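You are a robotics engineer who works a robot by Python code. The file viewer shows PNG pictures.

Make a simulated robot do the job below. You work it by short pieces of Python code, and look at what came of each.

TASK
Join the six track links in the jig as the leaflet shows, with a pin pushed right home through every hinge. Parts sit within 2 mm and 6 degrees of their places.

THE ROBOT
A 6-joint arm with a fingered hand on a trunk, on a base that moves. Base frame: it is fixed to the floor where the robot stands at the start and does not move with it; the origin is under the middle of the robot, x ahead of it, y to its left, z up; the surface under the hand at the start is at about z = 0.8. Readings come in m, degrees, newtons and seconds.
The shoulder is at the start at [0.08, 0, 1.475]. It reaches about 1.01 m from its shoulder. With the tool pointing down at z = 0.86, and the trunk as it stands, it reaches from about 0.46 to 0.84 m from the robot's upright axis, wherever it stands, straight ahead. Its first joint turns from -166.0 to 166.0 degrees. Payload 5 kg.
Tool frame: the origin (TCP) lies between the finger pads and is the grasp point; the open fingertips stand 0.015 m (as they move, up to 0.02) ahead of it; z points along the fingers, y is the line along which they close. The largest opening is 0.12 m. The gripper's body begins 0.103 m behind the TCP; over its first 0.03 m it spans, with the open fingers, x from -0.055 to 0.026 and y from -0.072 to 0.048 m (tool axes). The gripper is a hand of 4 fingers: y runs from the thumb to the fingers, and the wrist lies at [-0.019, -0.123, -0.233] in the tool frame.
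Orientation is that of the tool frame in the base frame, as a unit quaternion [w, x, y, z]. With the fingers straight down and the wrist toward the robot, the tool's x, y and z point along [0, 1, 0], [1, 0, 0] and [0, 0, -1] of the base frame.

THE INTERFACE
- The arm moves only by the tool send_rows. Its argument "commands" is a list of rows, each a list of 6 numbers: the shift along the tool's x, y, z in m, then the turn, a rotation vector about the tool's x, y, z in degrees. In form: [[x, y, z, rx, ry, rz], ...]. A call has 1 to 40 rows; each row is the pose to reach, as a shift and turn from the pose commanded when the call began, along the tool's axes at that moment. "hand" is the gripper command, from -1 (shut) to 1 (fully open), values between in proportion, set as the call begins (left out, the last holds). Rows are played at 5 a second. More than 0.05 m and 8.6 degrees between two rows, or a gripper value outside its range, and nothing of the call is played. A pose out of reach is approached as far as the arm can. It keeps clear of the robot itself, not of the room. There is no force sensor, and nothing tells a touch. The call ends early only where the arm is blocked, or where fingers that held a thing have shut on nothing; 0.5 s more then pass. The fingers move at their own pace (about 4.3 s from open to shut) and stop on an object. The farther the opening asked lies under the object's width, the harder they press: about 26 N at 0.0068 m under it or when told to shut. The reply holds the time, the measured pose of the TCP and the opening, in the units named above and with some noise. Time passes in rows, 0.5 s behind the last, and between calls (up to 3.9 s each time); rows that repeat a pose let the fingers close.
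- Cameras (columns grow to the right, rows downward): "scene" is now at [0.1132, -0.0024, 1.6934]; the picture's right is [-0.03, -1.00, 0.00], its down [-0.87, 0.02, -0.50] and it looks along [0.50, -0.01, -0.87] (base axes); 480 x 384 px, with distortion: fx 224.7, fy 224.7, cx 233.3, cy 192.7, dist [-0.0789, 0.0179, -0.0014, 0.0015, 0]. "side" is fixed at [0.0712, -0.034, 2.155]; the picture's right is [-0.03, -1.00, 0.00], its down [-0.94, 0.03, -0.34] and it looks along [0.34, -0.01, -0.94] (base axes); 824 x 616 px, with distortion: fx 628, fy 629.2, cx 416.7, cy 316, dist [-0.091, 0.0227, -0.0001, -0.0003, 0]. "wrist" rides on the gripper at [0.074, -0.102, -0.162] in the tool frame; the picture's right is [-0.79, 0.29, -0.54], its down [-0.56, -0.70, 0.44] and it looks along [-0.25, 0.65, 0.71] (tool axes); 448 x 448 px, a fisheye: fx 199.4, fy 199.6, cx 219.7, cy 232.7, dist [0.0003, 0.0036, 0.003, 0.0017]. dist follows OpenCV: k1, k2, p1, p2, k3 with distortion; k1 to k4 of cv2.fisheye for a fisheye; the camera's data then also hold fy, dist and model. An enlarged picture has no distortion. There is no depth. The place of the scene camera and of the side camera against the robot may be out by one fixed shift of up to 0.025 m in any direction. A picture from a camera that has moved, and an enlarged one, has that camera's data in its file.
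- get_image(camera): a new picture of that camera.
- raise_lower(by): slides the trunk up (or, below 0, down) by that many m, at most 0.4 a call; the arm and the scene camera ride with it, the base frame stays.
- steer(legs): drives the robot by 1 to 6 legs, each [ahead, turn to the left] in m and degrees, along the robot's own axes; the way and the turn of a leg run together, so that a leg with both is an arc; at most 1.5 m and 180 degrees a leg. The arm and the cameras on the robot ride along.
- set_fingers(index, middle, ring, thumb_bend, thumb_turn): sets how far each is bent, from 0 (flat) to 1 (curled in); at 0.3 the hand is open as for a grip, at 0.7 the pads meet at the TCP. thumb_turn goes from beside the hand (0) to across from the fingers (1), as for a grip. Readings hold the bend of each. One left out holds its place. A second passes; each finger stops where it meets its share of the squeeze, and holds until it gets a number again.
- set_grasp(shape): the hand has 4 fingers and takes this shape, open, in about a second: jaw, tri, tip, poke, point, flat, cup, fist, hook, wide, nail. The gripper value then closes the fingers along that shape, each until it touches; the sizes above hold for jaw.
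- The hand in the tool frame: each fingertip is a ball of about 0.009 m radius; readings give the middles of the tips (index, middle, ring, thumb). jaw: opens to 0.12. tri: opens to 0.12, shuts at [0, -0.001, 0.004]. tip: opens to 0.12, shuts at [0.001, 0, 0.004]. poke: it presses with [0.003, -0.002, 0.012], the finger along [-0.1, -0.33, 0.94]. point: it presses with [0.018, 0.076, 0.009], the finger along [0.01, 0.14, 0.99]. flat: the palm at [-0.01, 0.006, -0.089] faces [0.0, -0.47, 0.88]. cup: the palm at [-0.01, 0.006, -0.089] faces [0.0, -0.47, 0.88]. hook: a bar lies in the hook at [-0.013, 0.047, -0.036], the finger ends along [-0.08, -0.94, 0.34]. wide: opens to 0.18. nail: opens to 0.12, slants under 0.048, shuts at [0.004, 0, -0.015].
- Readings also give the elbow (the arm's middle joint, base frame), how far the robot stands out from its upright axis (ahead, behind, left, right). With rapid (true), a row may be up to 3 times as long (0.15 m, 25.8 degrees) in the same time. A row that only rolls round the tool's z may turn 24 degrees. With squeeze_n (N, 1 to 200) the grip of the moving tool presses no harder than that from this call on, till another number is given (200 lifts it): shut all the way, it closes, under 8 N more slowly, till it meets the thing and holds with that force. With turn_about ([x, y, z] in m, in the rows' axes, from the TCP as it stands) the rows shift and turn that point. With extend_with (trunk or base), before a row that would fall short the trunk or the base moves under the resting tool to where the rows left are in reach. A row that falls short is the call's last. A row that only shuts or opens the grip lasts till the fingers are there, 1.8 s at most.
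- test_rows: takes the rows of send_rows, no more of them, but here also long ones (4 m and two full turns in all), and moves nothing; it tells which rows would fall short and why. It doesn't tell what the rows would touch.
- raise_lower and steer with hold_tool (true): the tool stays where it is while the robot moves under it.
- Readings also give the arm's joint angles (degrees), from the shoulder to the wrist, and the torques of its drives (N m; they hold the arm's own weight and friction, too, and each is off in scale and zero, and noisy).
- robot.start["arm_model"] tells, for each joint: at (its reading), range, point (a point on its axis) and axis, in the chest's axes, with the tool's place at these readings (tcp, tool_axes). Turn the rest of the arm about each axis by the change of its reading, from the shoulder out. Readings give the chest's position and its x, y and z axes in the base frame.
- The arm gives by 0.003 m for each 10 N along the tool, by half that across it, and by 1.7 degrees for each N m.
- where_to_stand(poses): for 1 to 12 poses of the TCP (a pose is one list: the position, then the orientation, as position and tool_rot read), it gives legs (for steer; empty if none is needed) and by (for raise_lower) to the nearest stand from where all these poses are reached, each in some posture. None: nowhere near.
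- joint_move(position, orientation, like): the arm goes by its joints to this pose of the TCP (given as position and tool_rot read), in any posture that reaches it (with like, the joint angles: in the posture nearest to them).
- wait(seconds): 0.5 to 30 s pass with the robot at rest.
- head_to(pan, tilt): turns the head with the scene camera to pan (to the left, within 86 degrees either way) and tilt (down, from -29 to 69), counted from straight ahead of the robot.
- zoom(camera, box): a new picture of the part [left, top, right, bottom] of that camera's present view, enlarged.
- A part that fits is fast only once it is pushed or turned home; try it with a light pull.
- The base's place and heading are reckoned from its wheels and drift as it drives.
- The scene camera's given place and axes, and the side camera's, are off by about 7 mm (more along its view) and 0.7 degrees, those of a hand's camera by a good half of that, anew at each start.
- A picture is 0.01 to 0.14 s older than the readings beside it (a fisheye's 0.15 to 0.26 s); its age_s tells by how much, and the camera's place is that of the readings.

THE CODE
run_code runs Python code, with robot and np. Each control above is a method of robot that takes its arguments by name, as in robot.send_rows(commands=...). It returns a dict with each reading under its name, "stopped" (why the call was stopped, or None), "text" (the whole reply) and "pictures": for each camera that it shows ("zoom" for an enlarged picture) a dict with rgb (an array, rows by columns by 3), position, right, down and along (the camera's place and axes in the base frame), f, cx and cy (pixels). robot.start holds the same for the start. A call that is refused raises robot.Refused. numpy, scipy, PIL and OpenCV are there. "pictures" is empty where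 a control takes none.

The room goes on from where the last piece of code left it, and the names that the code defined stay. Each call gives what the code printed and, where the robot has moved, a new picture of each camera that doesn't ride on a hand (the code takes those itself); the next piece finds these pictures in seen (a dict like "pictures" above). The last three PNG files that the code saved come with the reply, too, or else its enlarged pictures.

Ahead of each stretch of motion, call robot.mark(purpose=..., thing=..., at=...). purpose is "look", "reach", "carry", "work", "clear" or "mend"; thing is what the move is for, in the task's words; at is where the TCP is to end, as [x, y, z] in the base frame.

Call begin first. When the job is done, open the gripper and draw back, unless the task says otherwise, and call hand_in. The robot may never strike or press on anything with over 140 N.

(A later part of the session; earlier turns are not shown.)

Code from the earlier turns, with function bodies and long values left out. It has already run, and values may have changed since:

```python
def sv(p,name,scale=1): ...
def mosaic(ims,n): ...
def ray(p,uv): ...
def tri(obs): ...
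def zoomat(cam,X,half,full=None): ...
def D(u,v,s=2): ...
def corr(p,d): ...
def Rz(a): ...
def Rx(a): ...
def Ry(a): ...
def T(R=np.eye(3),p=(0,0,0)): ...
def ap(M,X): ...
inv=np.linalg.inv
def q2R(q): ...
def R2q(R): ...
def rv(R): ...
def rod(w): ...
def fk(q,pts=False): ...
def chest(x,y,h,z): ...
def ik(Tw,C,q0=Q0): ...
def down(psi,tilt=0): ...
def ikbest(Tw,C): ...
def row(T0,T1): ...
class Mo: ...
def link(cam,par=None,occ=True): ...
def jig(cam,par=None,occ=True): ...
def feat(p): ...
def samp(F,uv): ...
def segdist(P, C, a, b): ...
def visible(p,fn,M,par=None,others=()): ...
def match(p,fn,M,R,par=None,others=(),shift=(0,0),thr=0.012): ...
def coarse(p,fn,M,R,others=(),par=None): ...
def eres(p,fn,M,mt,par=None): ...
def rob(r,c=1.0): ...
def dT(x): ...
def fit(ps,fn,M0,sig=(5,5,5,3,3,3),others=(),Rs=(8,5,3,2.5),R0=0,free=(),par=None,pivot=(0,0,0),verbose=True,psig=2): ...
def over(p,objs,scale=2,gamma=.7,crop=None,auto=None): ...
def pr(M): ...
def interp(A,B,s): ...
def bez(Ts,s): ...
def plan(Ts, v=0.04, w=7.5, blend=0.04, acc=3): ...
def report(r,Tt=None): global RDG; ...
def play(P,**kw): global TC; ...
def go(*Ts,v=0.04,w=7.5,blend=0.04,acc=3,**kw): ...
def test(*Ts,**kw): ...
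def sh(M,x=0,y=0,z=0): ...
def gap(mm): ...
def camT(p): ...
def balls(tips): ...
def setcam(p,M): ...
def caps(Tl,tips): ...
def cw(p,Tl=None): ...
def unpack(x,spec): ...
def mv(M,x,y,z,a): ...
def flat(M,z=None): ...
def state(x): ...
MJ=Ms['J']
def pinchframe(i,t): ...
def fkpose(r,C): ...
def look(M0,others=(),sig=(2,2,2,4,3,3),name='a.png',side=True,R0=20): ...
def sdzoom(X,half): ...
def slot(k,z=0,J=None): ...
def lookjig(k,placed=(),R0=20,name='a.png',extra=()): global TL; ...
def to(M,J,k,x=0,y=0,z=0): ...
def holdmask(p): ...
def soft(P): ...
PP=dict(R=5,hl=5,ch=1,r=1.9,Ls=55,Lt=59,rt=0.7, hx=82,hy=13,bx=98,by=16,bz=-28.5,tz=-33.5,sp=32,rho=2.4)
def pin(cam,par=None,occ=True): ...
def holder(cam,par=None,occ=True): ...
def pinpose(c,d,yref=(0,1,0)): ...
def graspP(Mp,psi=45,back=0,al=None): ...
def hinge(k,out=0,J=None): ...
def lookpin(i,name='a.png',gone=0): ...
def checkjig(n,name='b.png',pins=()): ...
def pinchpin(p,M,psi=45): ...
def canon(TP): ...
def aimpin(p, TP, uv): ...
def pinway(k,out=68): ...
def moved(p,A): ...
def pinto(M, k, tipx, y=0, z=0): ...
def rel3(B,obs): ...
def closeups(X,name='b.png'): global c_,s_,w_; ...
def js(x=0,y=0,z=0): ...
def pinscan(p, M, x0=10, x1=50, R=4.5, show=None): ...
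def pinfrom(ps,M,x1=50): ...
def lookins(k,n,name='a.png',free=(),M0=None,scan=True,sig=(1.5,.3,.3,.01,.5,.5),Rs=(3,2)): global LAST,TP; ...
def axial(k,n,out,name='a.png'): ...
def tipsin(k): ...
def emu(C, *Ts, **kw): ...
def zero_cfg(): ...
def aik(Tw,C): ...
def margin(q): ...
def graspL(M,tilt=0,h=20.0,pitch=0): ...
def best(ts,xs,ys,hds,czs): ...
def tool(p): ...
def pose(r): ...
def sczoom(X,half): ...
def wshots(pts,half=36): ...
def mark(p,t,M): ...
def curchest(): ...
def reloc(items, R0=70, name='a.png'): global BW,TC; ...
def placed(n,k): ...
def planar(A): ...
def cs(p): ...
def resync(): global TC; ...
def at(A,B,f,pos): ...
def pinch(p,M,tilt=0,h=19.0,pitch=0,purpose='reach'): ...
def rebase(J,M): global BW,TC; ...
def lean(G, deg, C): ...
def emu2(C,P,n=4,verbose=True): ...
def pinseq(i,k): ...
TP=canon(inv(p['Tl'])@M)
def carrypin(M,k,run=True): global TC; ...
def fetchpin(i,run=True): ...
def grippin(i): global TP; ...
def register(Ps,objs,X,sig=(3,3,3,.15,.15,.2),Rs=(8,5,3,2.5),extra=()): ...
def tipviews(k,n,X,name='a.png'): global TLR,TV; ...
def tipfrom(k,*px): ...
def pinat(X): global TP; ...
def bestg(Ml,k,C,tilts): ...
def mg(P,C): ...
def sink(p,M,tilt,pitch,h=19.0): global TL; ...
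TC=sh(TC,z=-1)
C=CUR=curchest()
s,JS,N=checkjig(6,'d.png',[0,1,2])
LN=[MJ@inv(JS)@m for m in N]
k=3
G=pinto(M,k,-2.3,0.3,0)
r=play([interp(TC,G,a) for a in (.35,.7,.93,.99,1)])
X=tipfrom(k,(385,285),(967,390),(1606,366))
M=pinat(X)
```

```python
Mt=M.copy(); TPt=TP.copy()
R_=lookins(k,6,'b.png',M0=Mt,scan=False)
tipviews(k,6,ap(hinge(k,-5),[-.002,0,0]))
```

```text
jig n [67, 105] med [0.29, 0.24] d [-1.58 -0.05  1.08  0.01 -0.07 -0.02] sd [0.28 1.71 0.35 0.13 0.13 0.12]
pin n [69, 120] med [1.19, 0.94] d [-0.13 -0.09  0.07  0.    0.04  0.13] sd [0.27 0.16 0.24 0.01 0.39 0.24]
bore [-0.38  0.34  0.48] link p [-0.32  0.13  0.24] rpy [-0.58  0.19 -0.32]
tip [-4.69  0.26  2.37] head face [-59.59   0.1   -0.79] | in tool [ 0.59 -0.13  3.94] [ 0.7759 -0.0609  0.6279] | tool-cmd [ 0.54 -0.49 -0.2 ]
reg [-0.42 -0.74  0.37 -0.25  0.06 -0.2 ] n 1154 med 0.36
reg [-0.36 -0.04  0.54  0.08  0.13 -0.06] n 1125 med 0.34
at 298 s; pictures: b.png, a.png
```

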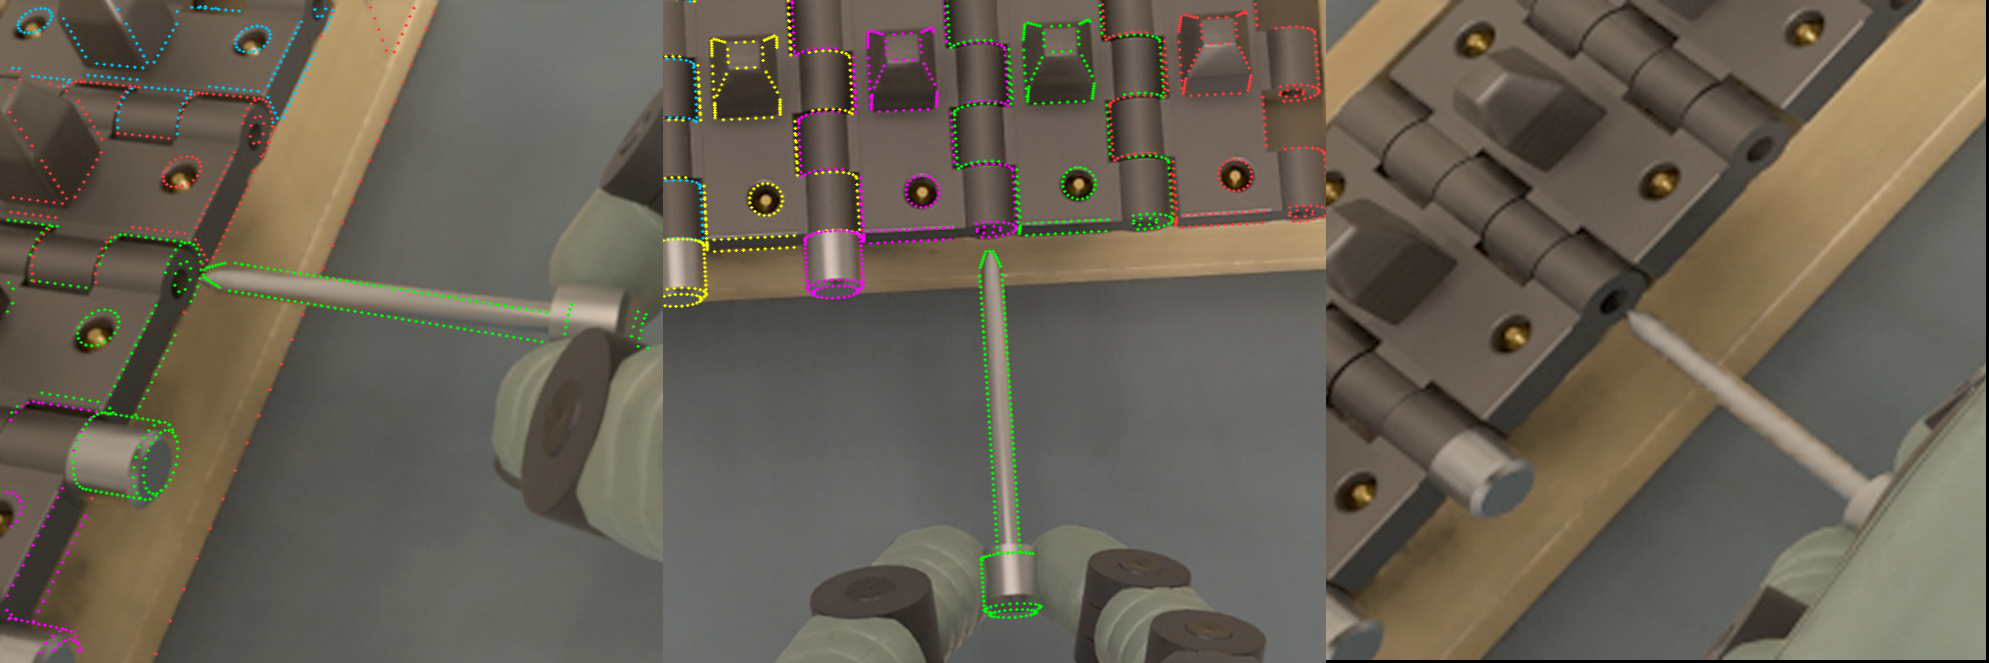

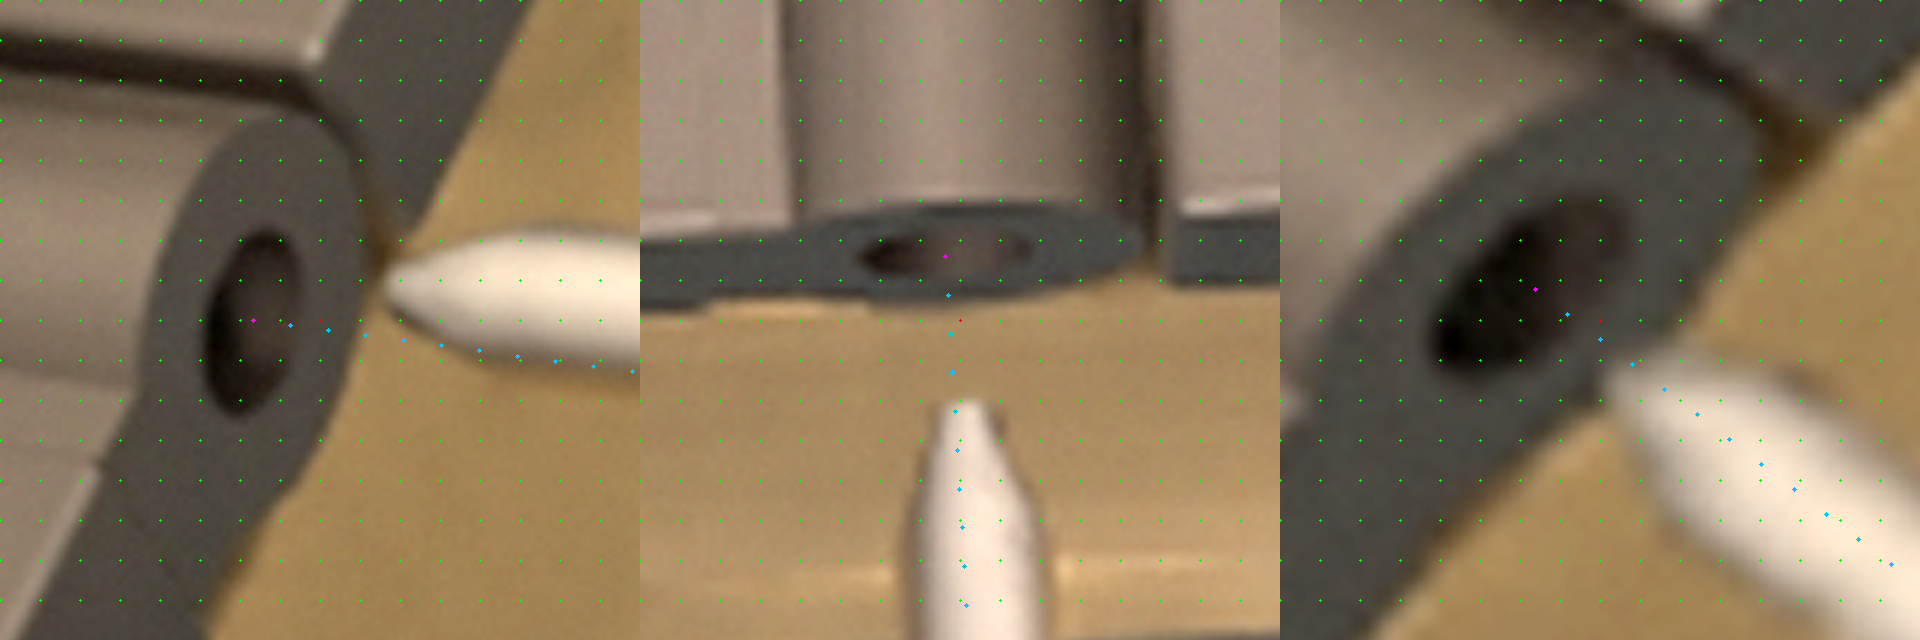

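```python
def regviews(k,n,M0):
    global TLR
    objs=[(jig,MJ)]+[(link,LN[i]) for i in range(max(0,k-2),n)]; mo=hinge(k,-5)[:3,3]
    tip=ap(M0,[.055,0,0]); tip=tip if ap(inv(hinge(k,-5)),tip)[0]<0 else mo; hd=ap(M0,[.006,0,0]); mid=(tip+hd)/2
    V,F=wshots([ap(slot(k),[-.012,.0,0]),mid,tip*.8+hd*.2,tip*.15+hd*.85],[40,40,20,20]); W=[cw(v) for v in V]
    J=fit(W[0],jig,MJ,(2,2,1.5,.15,.15,.2),others=placed(n,k),R0=20,verbose=False); A=MJ@inv(J)
    A=register([moved(W[0],A)],objs,mo,extra=placed(0,k))@A; W=[moved(w,A) for w in W]; TLR=W[0]['Tl']
    s=sdzoom(mid,22); s=moved(s,MJ@inv(JS))
    full=robot.get_image(camera='scene')['pictures']['scene']; c0=cs(zoomat('scene',mo+[-.012,0,0],15,cs(full)))
    N=fit(c0,link,LN[k],(8,8,.1,.1,.1,.1),R0=70,verbose=False); A=LN[k]@inv(N)
    A=register([moved(c0,A)],objs,mo,sig=(3,3,1,.3,.3,.5),extra=placed(0,k))@A; c=moved(c0,A)
    cp=caps(TLR,W[0]['tips']); s['caps']=[(a,b,r*.7) for a,b,r in cp]; c['caps']=cp
    return W,s,c
W,s,c=regviews(k,6,Mt)
Hh=inv(hinge(k,-5)); L=[(link,m) for m in LN]+placed(0,k)+[(jig,MJ)]
for M0 in (hinge(k,58)@T(p=[0,0,.0015]),hinge(k,58),hinge(k,59)@T(p=[0,0,.003])):
    Mf=fit([W[1],W[2],W[3],s],pin,M0,(2,2,3,.01,3,3),others=L,Rs=(9,6,4,3,2),pivot=(30,0,0))
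    print('tip',(ap(Hh@Mf,[PP['Lt']/1000,0,0])*1000).round(2),'head',(ap(Hh@Mf,[0,0,0])*1000).round(2),'in tool',(inv(TLR)@Mf)[:3,3]*1000)
print(PP)
sv(mosaic([over(W[2],[(pin,Mf)]+L,2),over(W[3],[(pin,Mf)],2),over(s,[(pin,Mf)]+L,1.08),over(c,[(pin,Mf)],1.86)],2),'a.png')
```

```text
reg [-0.41 -0.73  0.36 -0.26  0.06 -0.2 ] n 1151 med 0.36
reg [-0.83 -0.07  1.19  0.05  0.16 -0.11] n 909 med 0.39
pin n [139, 77, 101, 136] med [0.46, 0.48, 0.51, 0.57] d [-1.51 -0.36  0.55 -0.    2.77 -0.85] sd [0.09 0.06 0.11 0.01 0.27 0.14]
tip [-4.55 -0.8   0.6 ] head [-64.47   0.09   3.5 ] in tool [ 3.7015 -0.0876  0.5226]
pin n [54, 29, 20, 118] med [0.76, 1.37, 0.94, 0.58] d [-0.26 -0.48 -0.6   0.   -0.93 -0.84] sd [0.11 0.06 0.17 0.01 0.35 0.17]
tip [-3.27 -0.92 -0.12] head [-63.26  -0.04  -1.09] in tool [1.5186 0.0197 4.7411]
pin n [139, 77, 101, 136] med [0.46, 0.48, 0.51, 0.57] d [-0.52 -0.35 -0.94 -0.    2.8  -0.87] sd [0.09 0.06 0.11 0.01 0.27 0.14]
tip [-4.56 -0.81  0.59] head [-64.48   0.1    3.52] in tool [ 3.7081 -0.0992  0.5007]
{'R': 4.98, 'hl': 4.95, 'ch': 0.9, 'r': 1.98, 'Ls': 56.8, 'Lt': 60, 'rt': 0.7105879528001114, 'hx': 81.7973931206073, 'hy': 12.968308174825989, 'bx': 98.07458181981232, 'by': 16, 'bz': -29, 'tz': -34, 'sp': 31.980372171956418, 'rho': 2.5684334060726597}
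at 298 s; pictures: a.png
```

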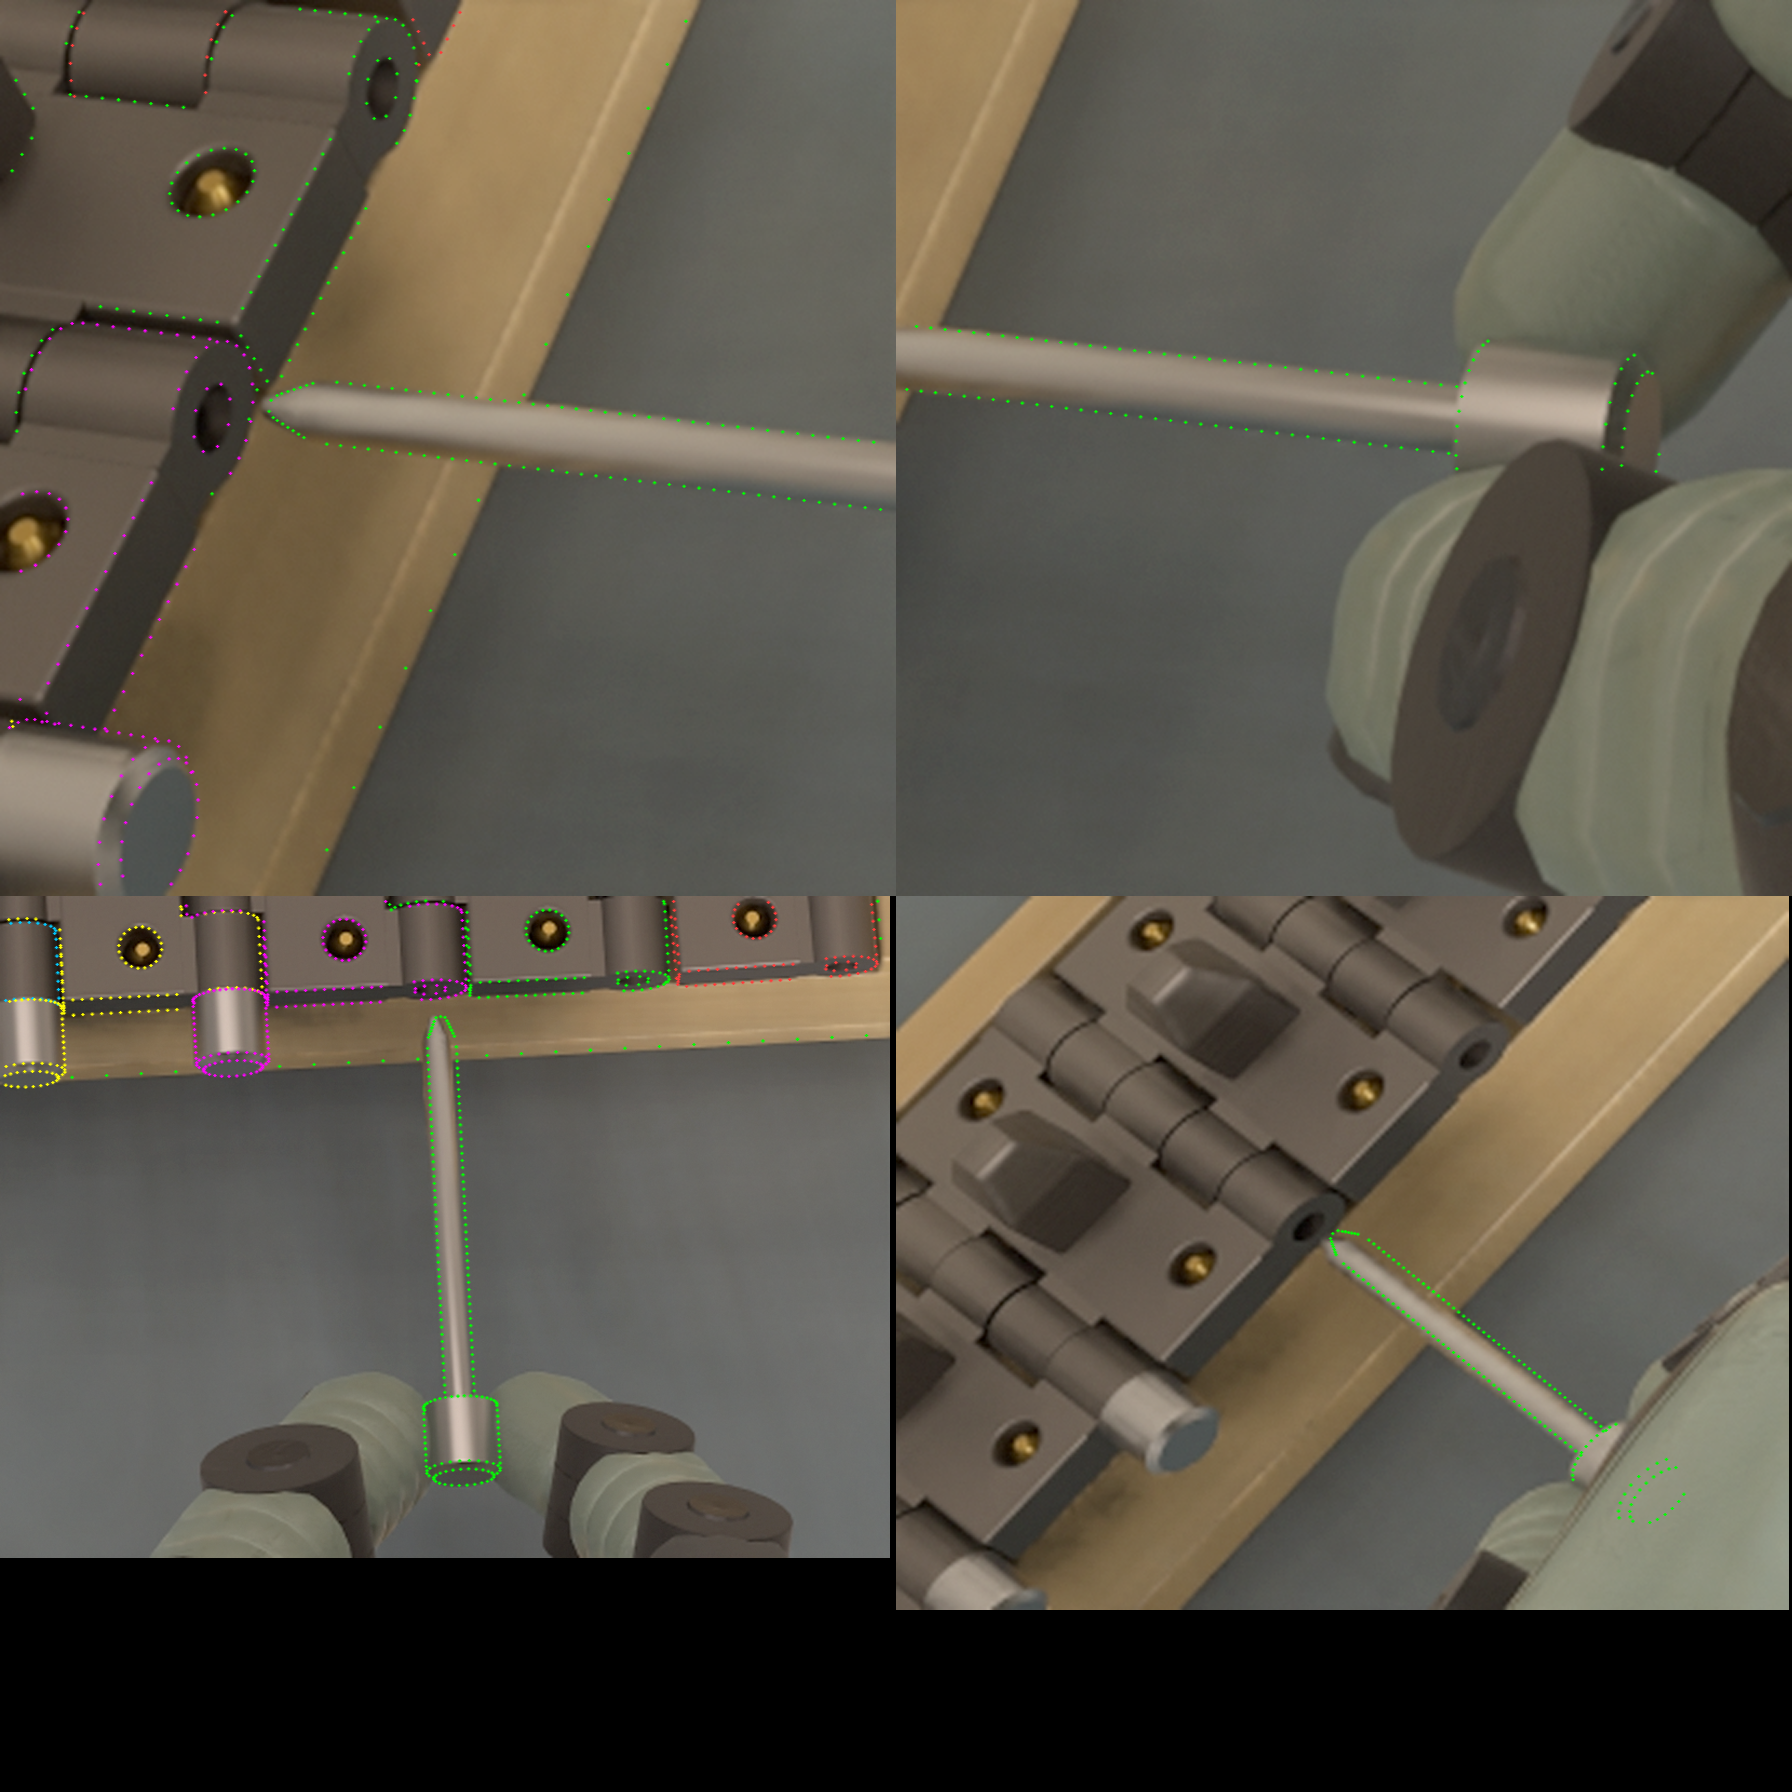

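```python
mark('carry','pin',js(2.6,.1,-2.2))
r=play([js(1.3,.05,-1.3),js(2.4,.1,-2.1),js(2.58,.1,-2.19),js(2.6,.1,-2.2)]); print(r['fingertips'],r['joint torques'])
tipviews(k,6,ap(hinge(k,-5),[-.002,0,0]))
```

```text
t 299.2 pos [ 0.3866 -0.089   0.8388] gap 0.0086 q [-80.1, 0.6, 0.0, 102.0, -50.9, -86.1, 128.4]
  err mm [-0.5 -1.1  1.7] deg [ 0.12 -0.06  0.04] chest z 1.3707
[[0.002, 0.0115, 0.005], [-0.0114, -0.0027, -0.0689], [-0.0333, -0.0064, -0.0768], [0.0009, -0.0128, 0.0033]] [-0.17, 11.94, 0.91, 10.36, -1.65, 0.36, 0.02]
reg [-0.46 -0.57  0.39 -0.13  0.06 -0.1 ] n 1133 med 0.35
reg [-0.35 -0.03  0.51  0.09  0.12 -0.07] n 1136 med 0.35
at 299 s; pictures: scene, side, a.png
```

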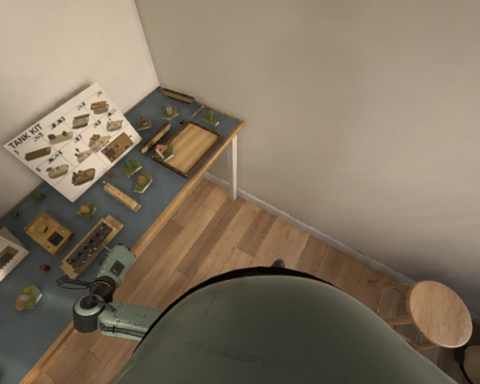

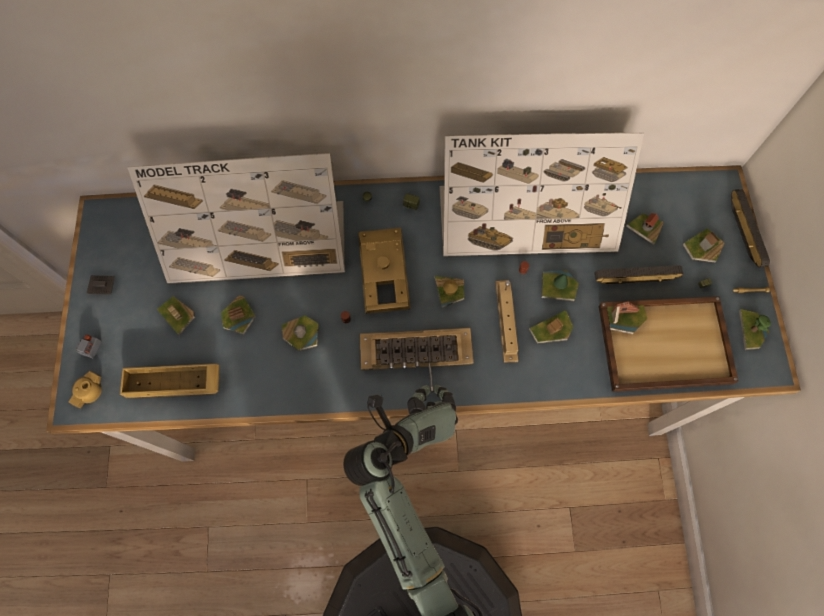

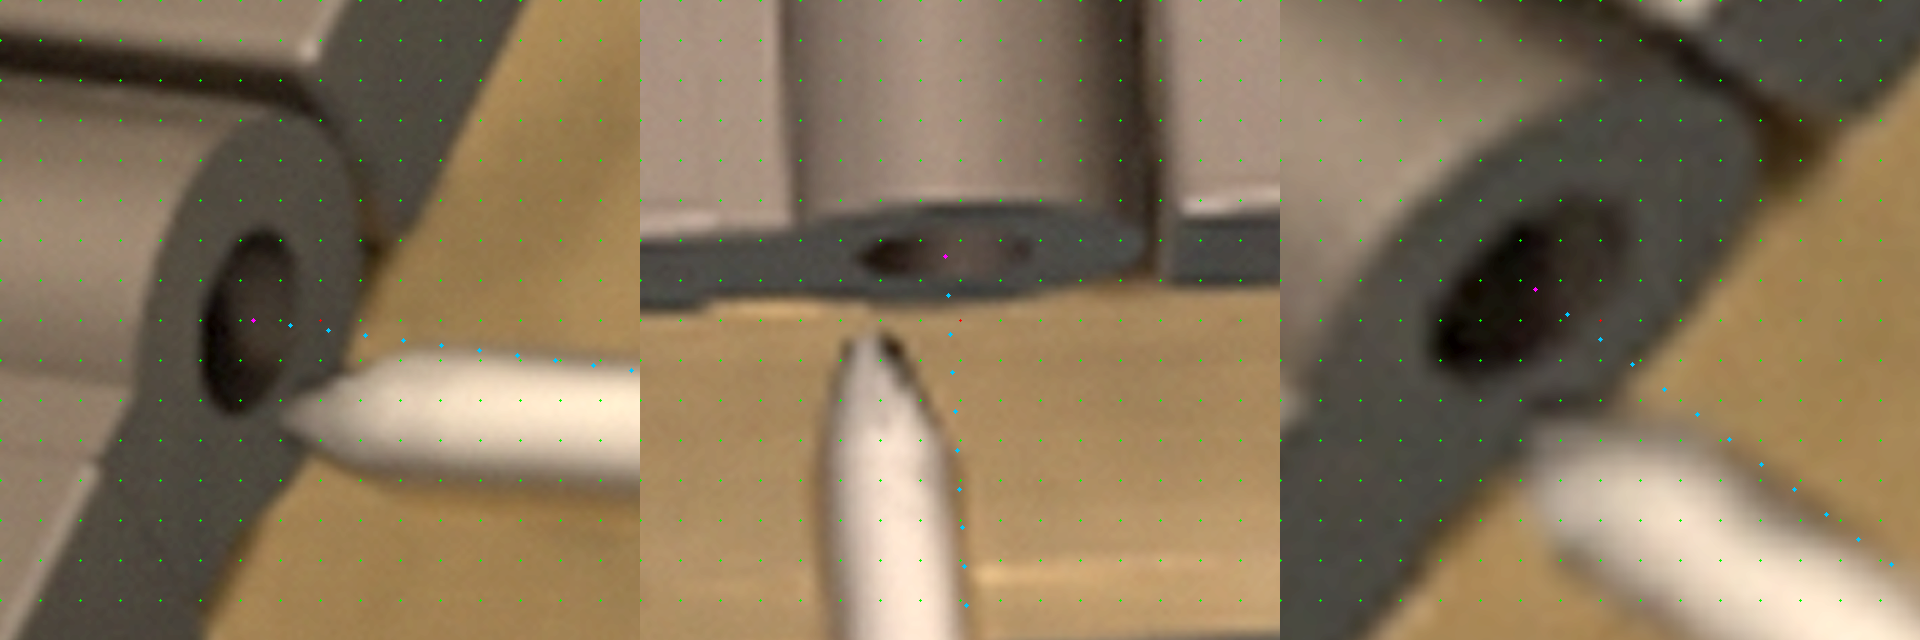

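```python
X=tipfrom(k,(276,416),(868,326),(1527,415))
X2=tipfrom(k,(276,416),(868,326),None)
X3=tipfrom(k,(276,416),None,(1527,415))
print('tip in tool',ap(inv(TLR),X)*1000, 'before', ap(TPt,[.06,0,0])*1000)
M=pinat(X)
W,s,c=regviews(k,6,M)
M0=pinpose(ap(hinge(k,-5),[-.061,0,.0015]),(X-ap(hinge(k,-5),[-.061,0,.0015]))/np.linalg.norm(X-ap(hinge(k,-5),[-.061,0,.0015])))
Mf=fit([W[1],W[2],W[3],s],pin,M0,(2,2,3,.01,3,3),others=L,Rs=(9,6,4,3,2),pivot=(30,0,0))
print('tip',(ap(Hh@Mf,[PP['Lt']/1000,0,0])*1000).round(2),'head',(ap(Hh@Mf,[0,0,0])*1000).round(2),'in tool',(inv(TLR)@Mf)[:3,3]*1000)
print([q['age_s'] for q in (W[0],s,c)])
sv(mosaic([over(W[2],[(pin,Mf)],2),over(W[3],[(pin,Mf)],2),over(s,[(pin,Mf)],1.08),over(c,[],1.86)],2),'a.png')
```

```text
tip [-1.76  2.28 -0.7 ] res [0.12 0.07 0.05] bore [-0.35  0.27  0.05]
fingertips [[-60.6, -11.7, -3.1], [-61.1, 12.7, -2.3]]
tip [-1.79  2.33 -0.58] res [0.09 0.09] bore [-0.35  0.27  0.05]
fingertips [[-60.6, -11.7, -3.1], [-61.1, 12.7, -2.3]]
tip [-1.65  2.26 -0.82] res [0.07 0.07] bore [-0.35  0.27  0.05]
fingertips [[-60.6, -11.7, -3.1], [-61.1, 12.7, -2.3]]
tip in tool [46.2806 -5.9098 42.3634] before [47.1492 -3.7867 41.6171]
length 59.64379659382854
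reg [-0.46 -0.57  0.4  -0.13  0.06 -0.1 ] n 1130 med 0.35
reg [-0.62 -0.05  0.91  0.04  0.14 -0.12] n 906 med 0.38
pin n [147, 72, 101, 152] med [0.56, 0.69, 0.48, 0.7] d [-1.32  0.23  0.45 -0.    1.   -0.59] sd [0.09 0.06 0.11 0.01 0.3  0.14]
tip [-2.41  2.17 -0.75] head [-62.3    0.49   2.52] in tool [ 3.9196 -0.6292 -0.7129]
[0.201, 0.022, 0.047]
at 299 s; pictures: a.png
```

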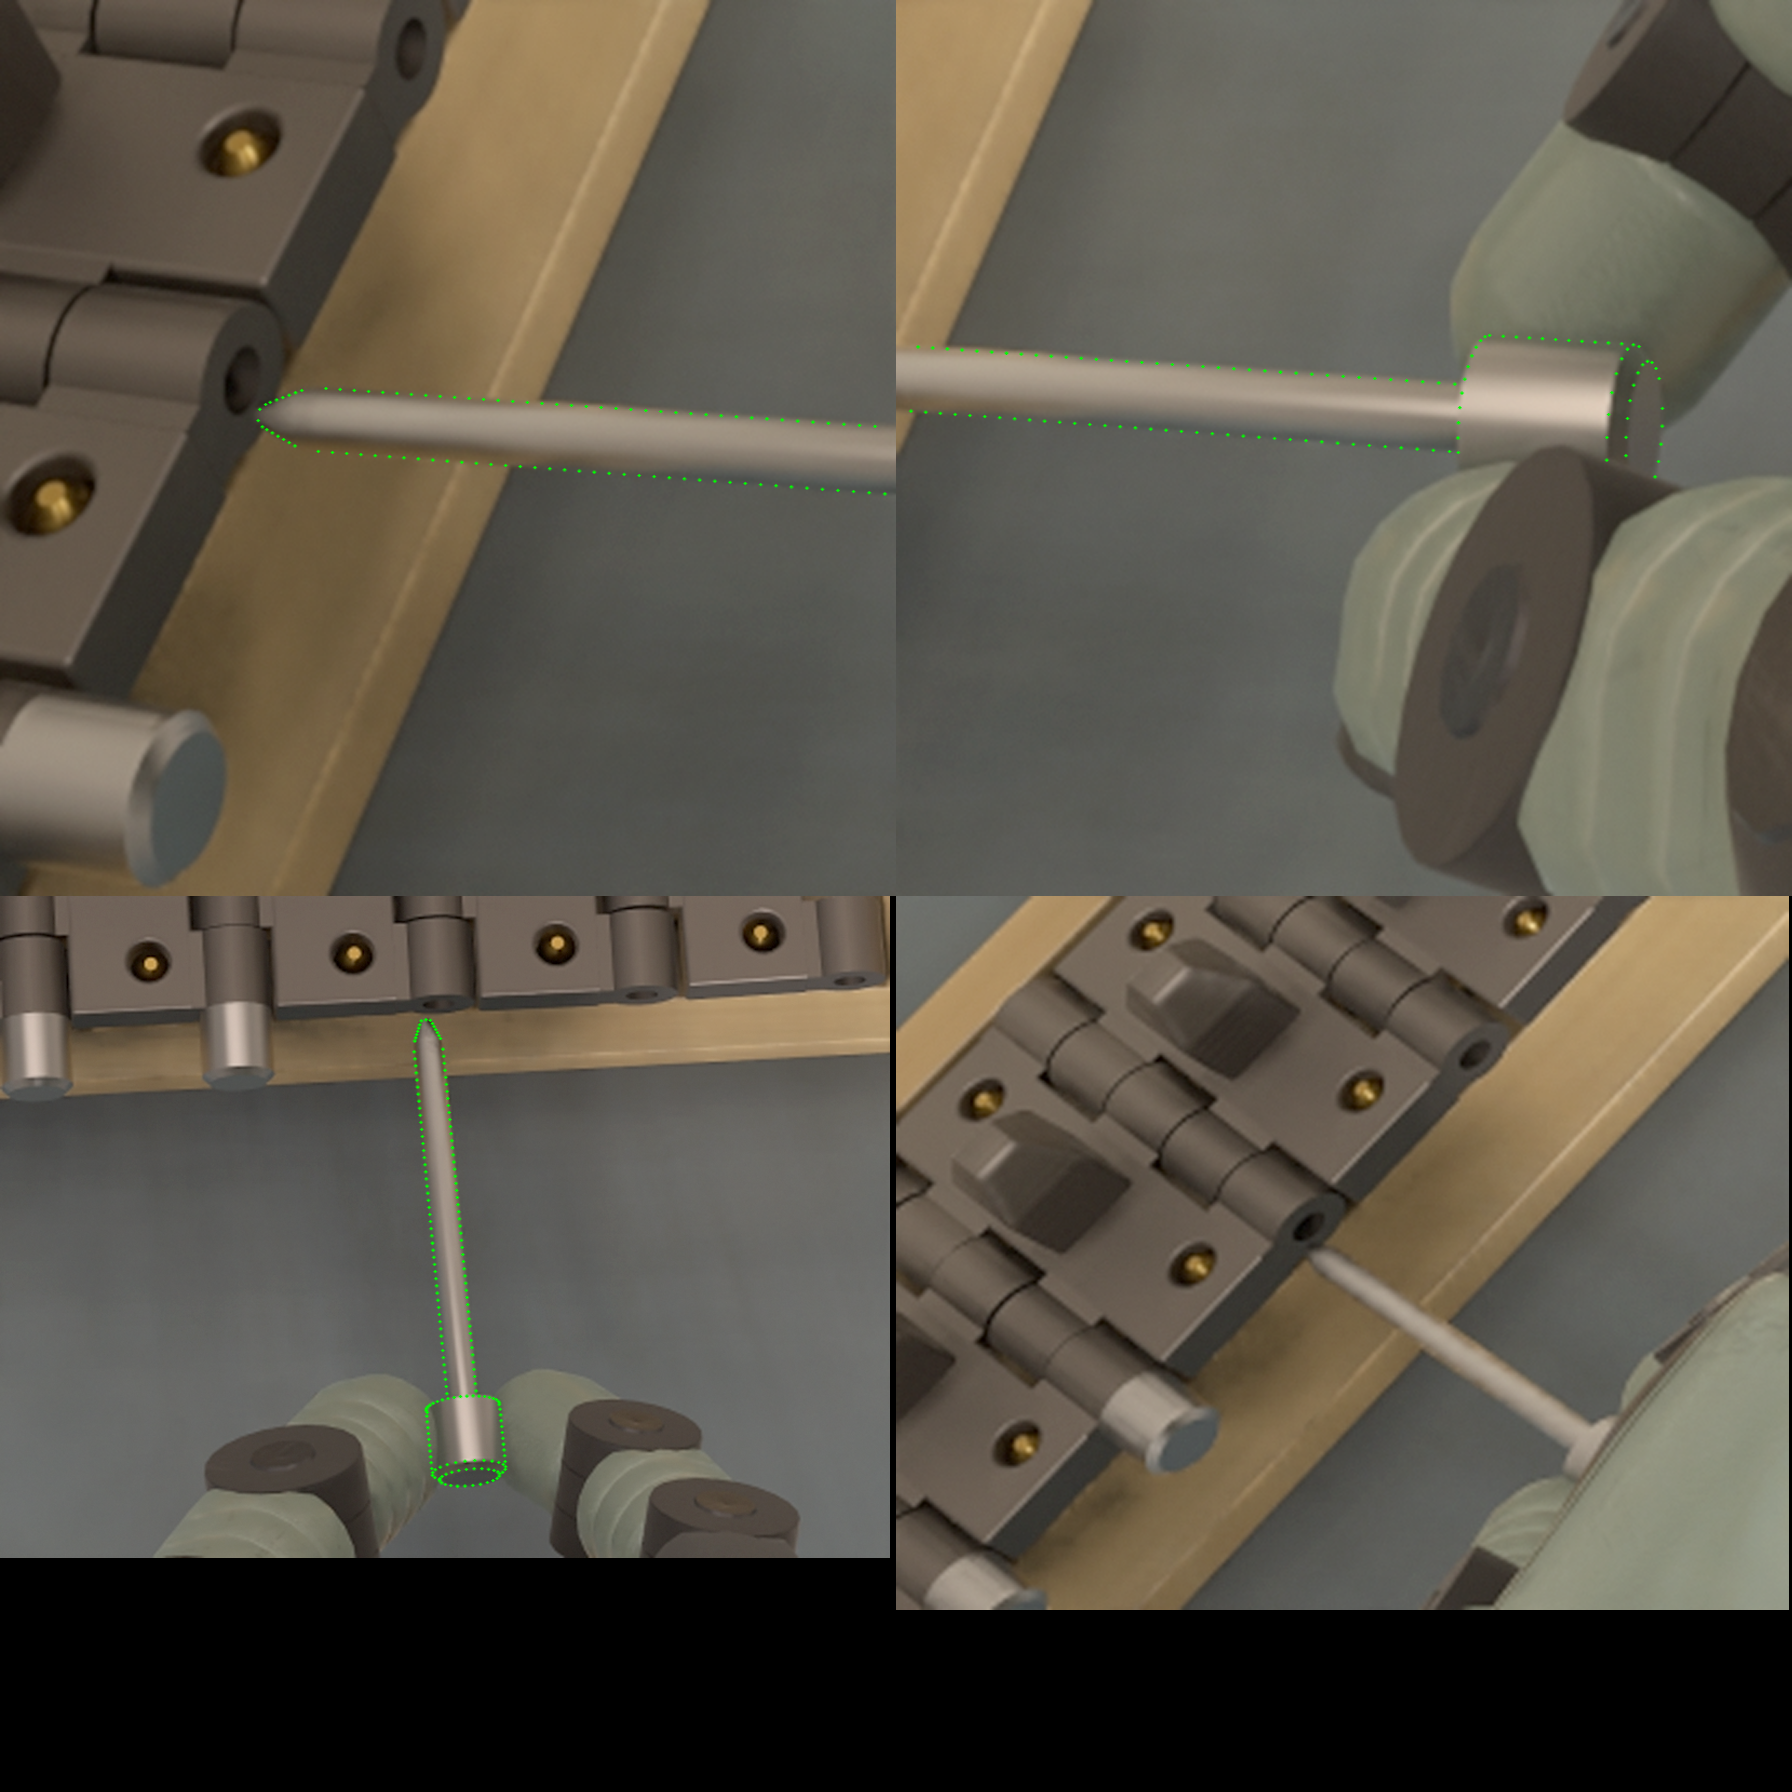

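```python
mark('work','pin',js(4.6,-1.4,.4))
r=play([js(0,-1.1,.35),js(.6,-1.4,.45),js(2,-1.4,.45),js(3.5,-1.4,.45),js(4.5,-1.4,.4),js(4.6,-1.4,.4)]); print(r['fingertips'],r['joint torques'])
tipviews(k,6,ap(hinge(k,-5),[-.002,0,0]))
```

```text
t 300.6 pos [ 0.3915 -0.0892  0.8391] gap 0.0078 q [-79.7, 1.2, 0.0, 101.4, -50.8, -85.8, 128.2]
  err mm [-0.2  0.   1.6] deg [0.08 0.04 0.14] chest z 1.3707
[[0.002, 0.0115, 0.005], [-0.0114, -0.0027, -0.0689], [-0.0333, -0.0064, -0.0768], [-0.0004, -0.0128, 0.003]] [-0.98, 12.57, 1.09, 10.01, -1.66, 0.43, 0.1]
reg [-0.56 -1.3   0.48 -0.12 -0.01 -0.09] n 1120 med 0.36
reg [-0.4  -0.04  0.59  0.09  0.13 -0.06] n 1129 med 0.35
at 301 s; pictures: scene, side, a.png
```

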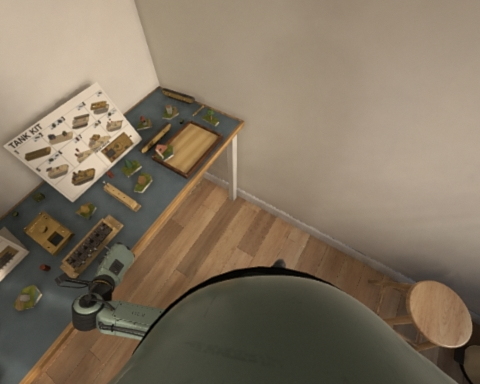

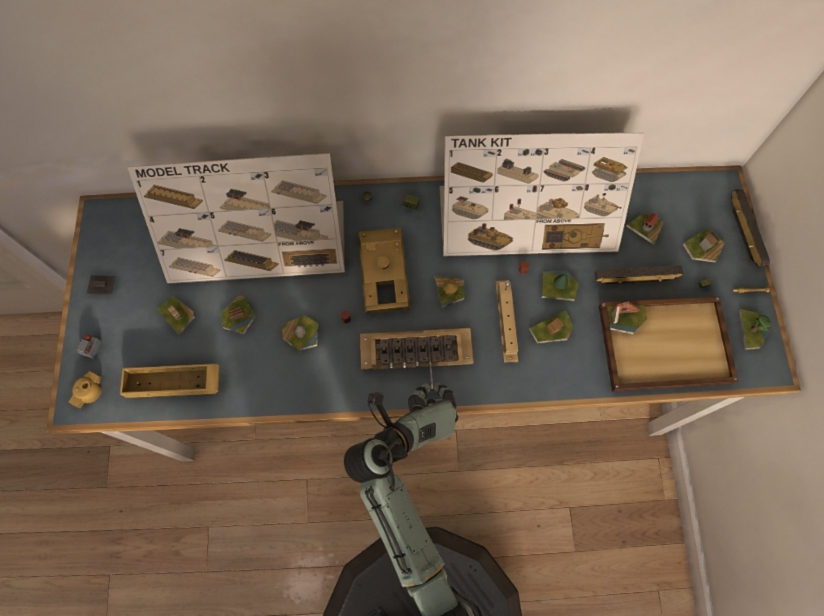

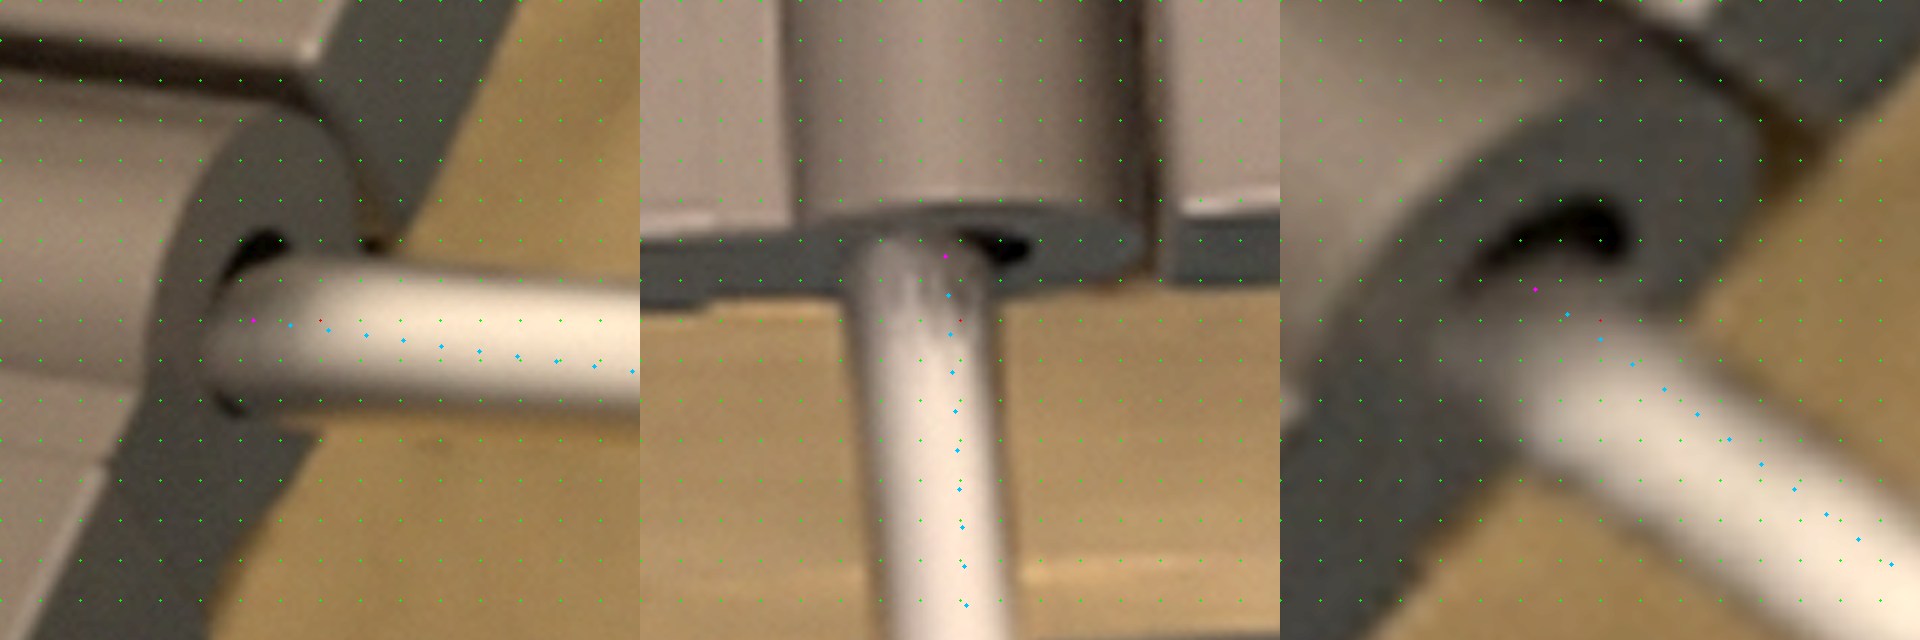

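```python
def headat(k,out,y=0,z=0,name='a.png',sig=(2,2,3,.01,3,3)):
    Hh=inv(hinge(k,-5)); L=[(link,m) for m in LN]+placed(0,k)+[(jig,MJ)]
    hd=ap(hinge(k,-5),np.array([-out-5,y,z])/1000); mo=ap(LN[k],[-.02,-.014,.005]); M0=pinpose(hd,(mo-hd)/np.linalg.norm(mo-hd))
    W,s,c=regviews(k,6,M0)
    Mf=fit([W[1],W[2],W[3],s],pin,M0,sig,others=L,Rs=(9,6,4,3,2),pivot=(out+8,0,0))
    print('tip',(ap(Hh@Mf,[PP['Lt']/1000,0,0])*1000).round(2),'head face',(ap(Hh@Mf,[.005,0,0])*1000).round(2),'in tool',(inv(TLR)@Mf)[:3,3]*1000)
    print('fingertips',(ap(Hh@TLR,np.array(RDG['fingertips']))[[0,3]]*1000).round(1).tolist())
    sv(mosaic([over(W[2],[(pin,Mf)],2),over(W[3],[(pin,Mf)],2),over(s,[(pin,Mf)],1.08),over(c,[],1.86)],2),name)
    return Mf
Mf=headat(k,52.5,-.8,2,sig=(2,.4,.4,.01,3,3))
```

```text
reg [-0.58 -1.3   0.49 -0.12 -0.   -0.09] n 1122 med 0.36
reg [-0.76 -0.06  1.1  -0.    0.16 -0.14] n 908 med 0.39
pin n [134, 62, 105, 161] med [0.4, 0.59, 0.42, 0.98] d [-0.79  0.92  0.23 -0.    1.24  0.78] sd [0.1  0.1  0.21 0.01 0.33 0.17]
tip [1.67 1.05 0.46] head face [-53.23  -0.57   3.3 ] in tool [ 4.0762 -0.795  -0.9096]
fingertips [[-56.5, -13.1, -2.4], [-58.2, 11.4, -2.2]]
at 301 s; pictures: a.png
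```

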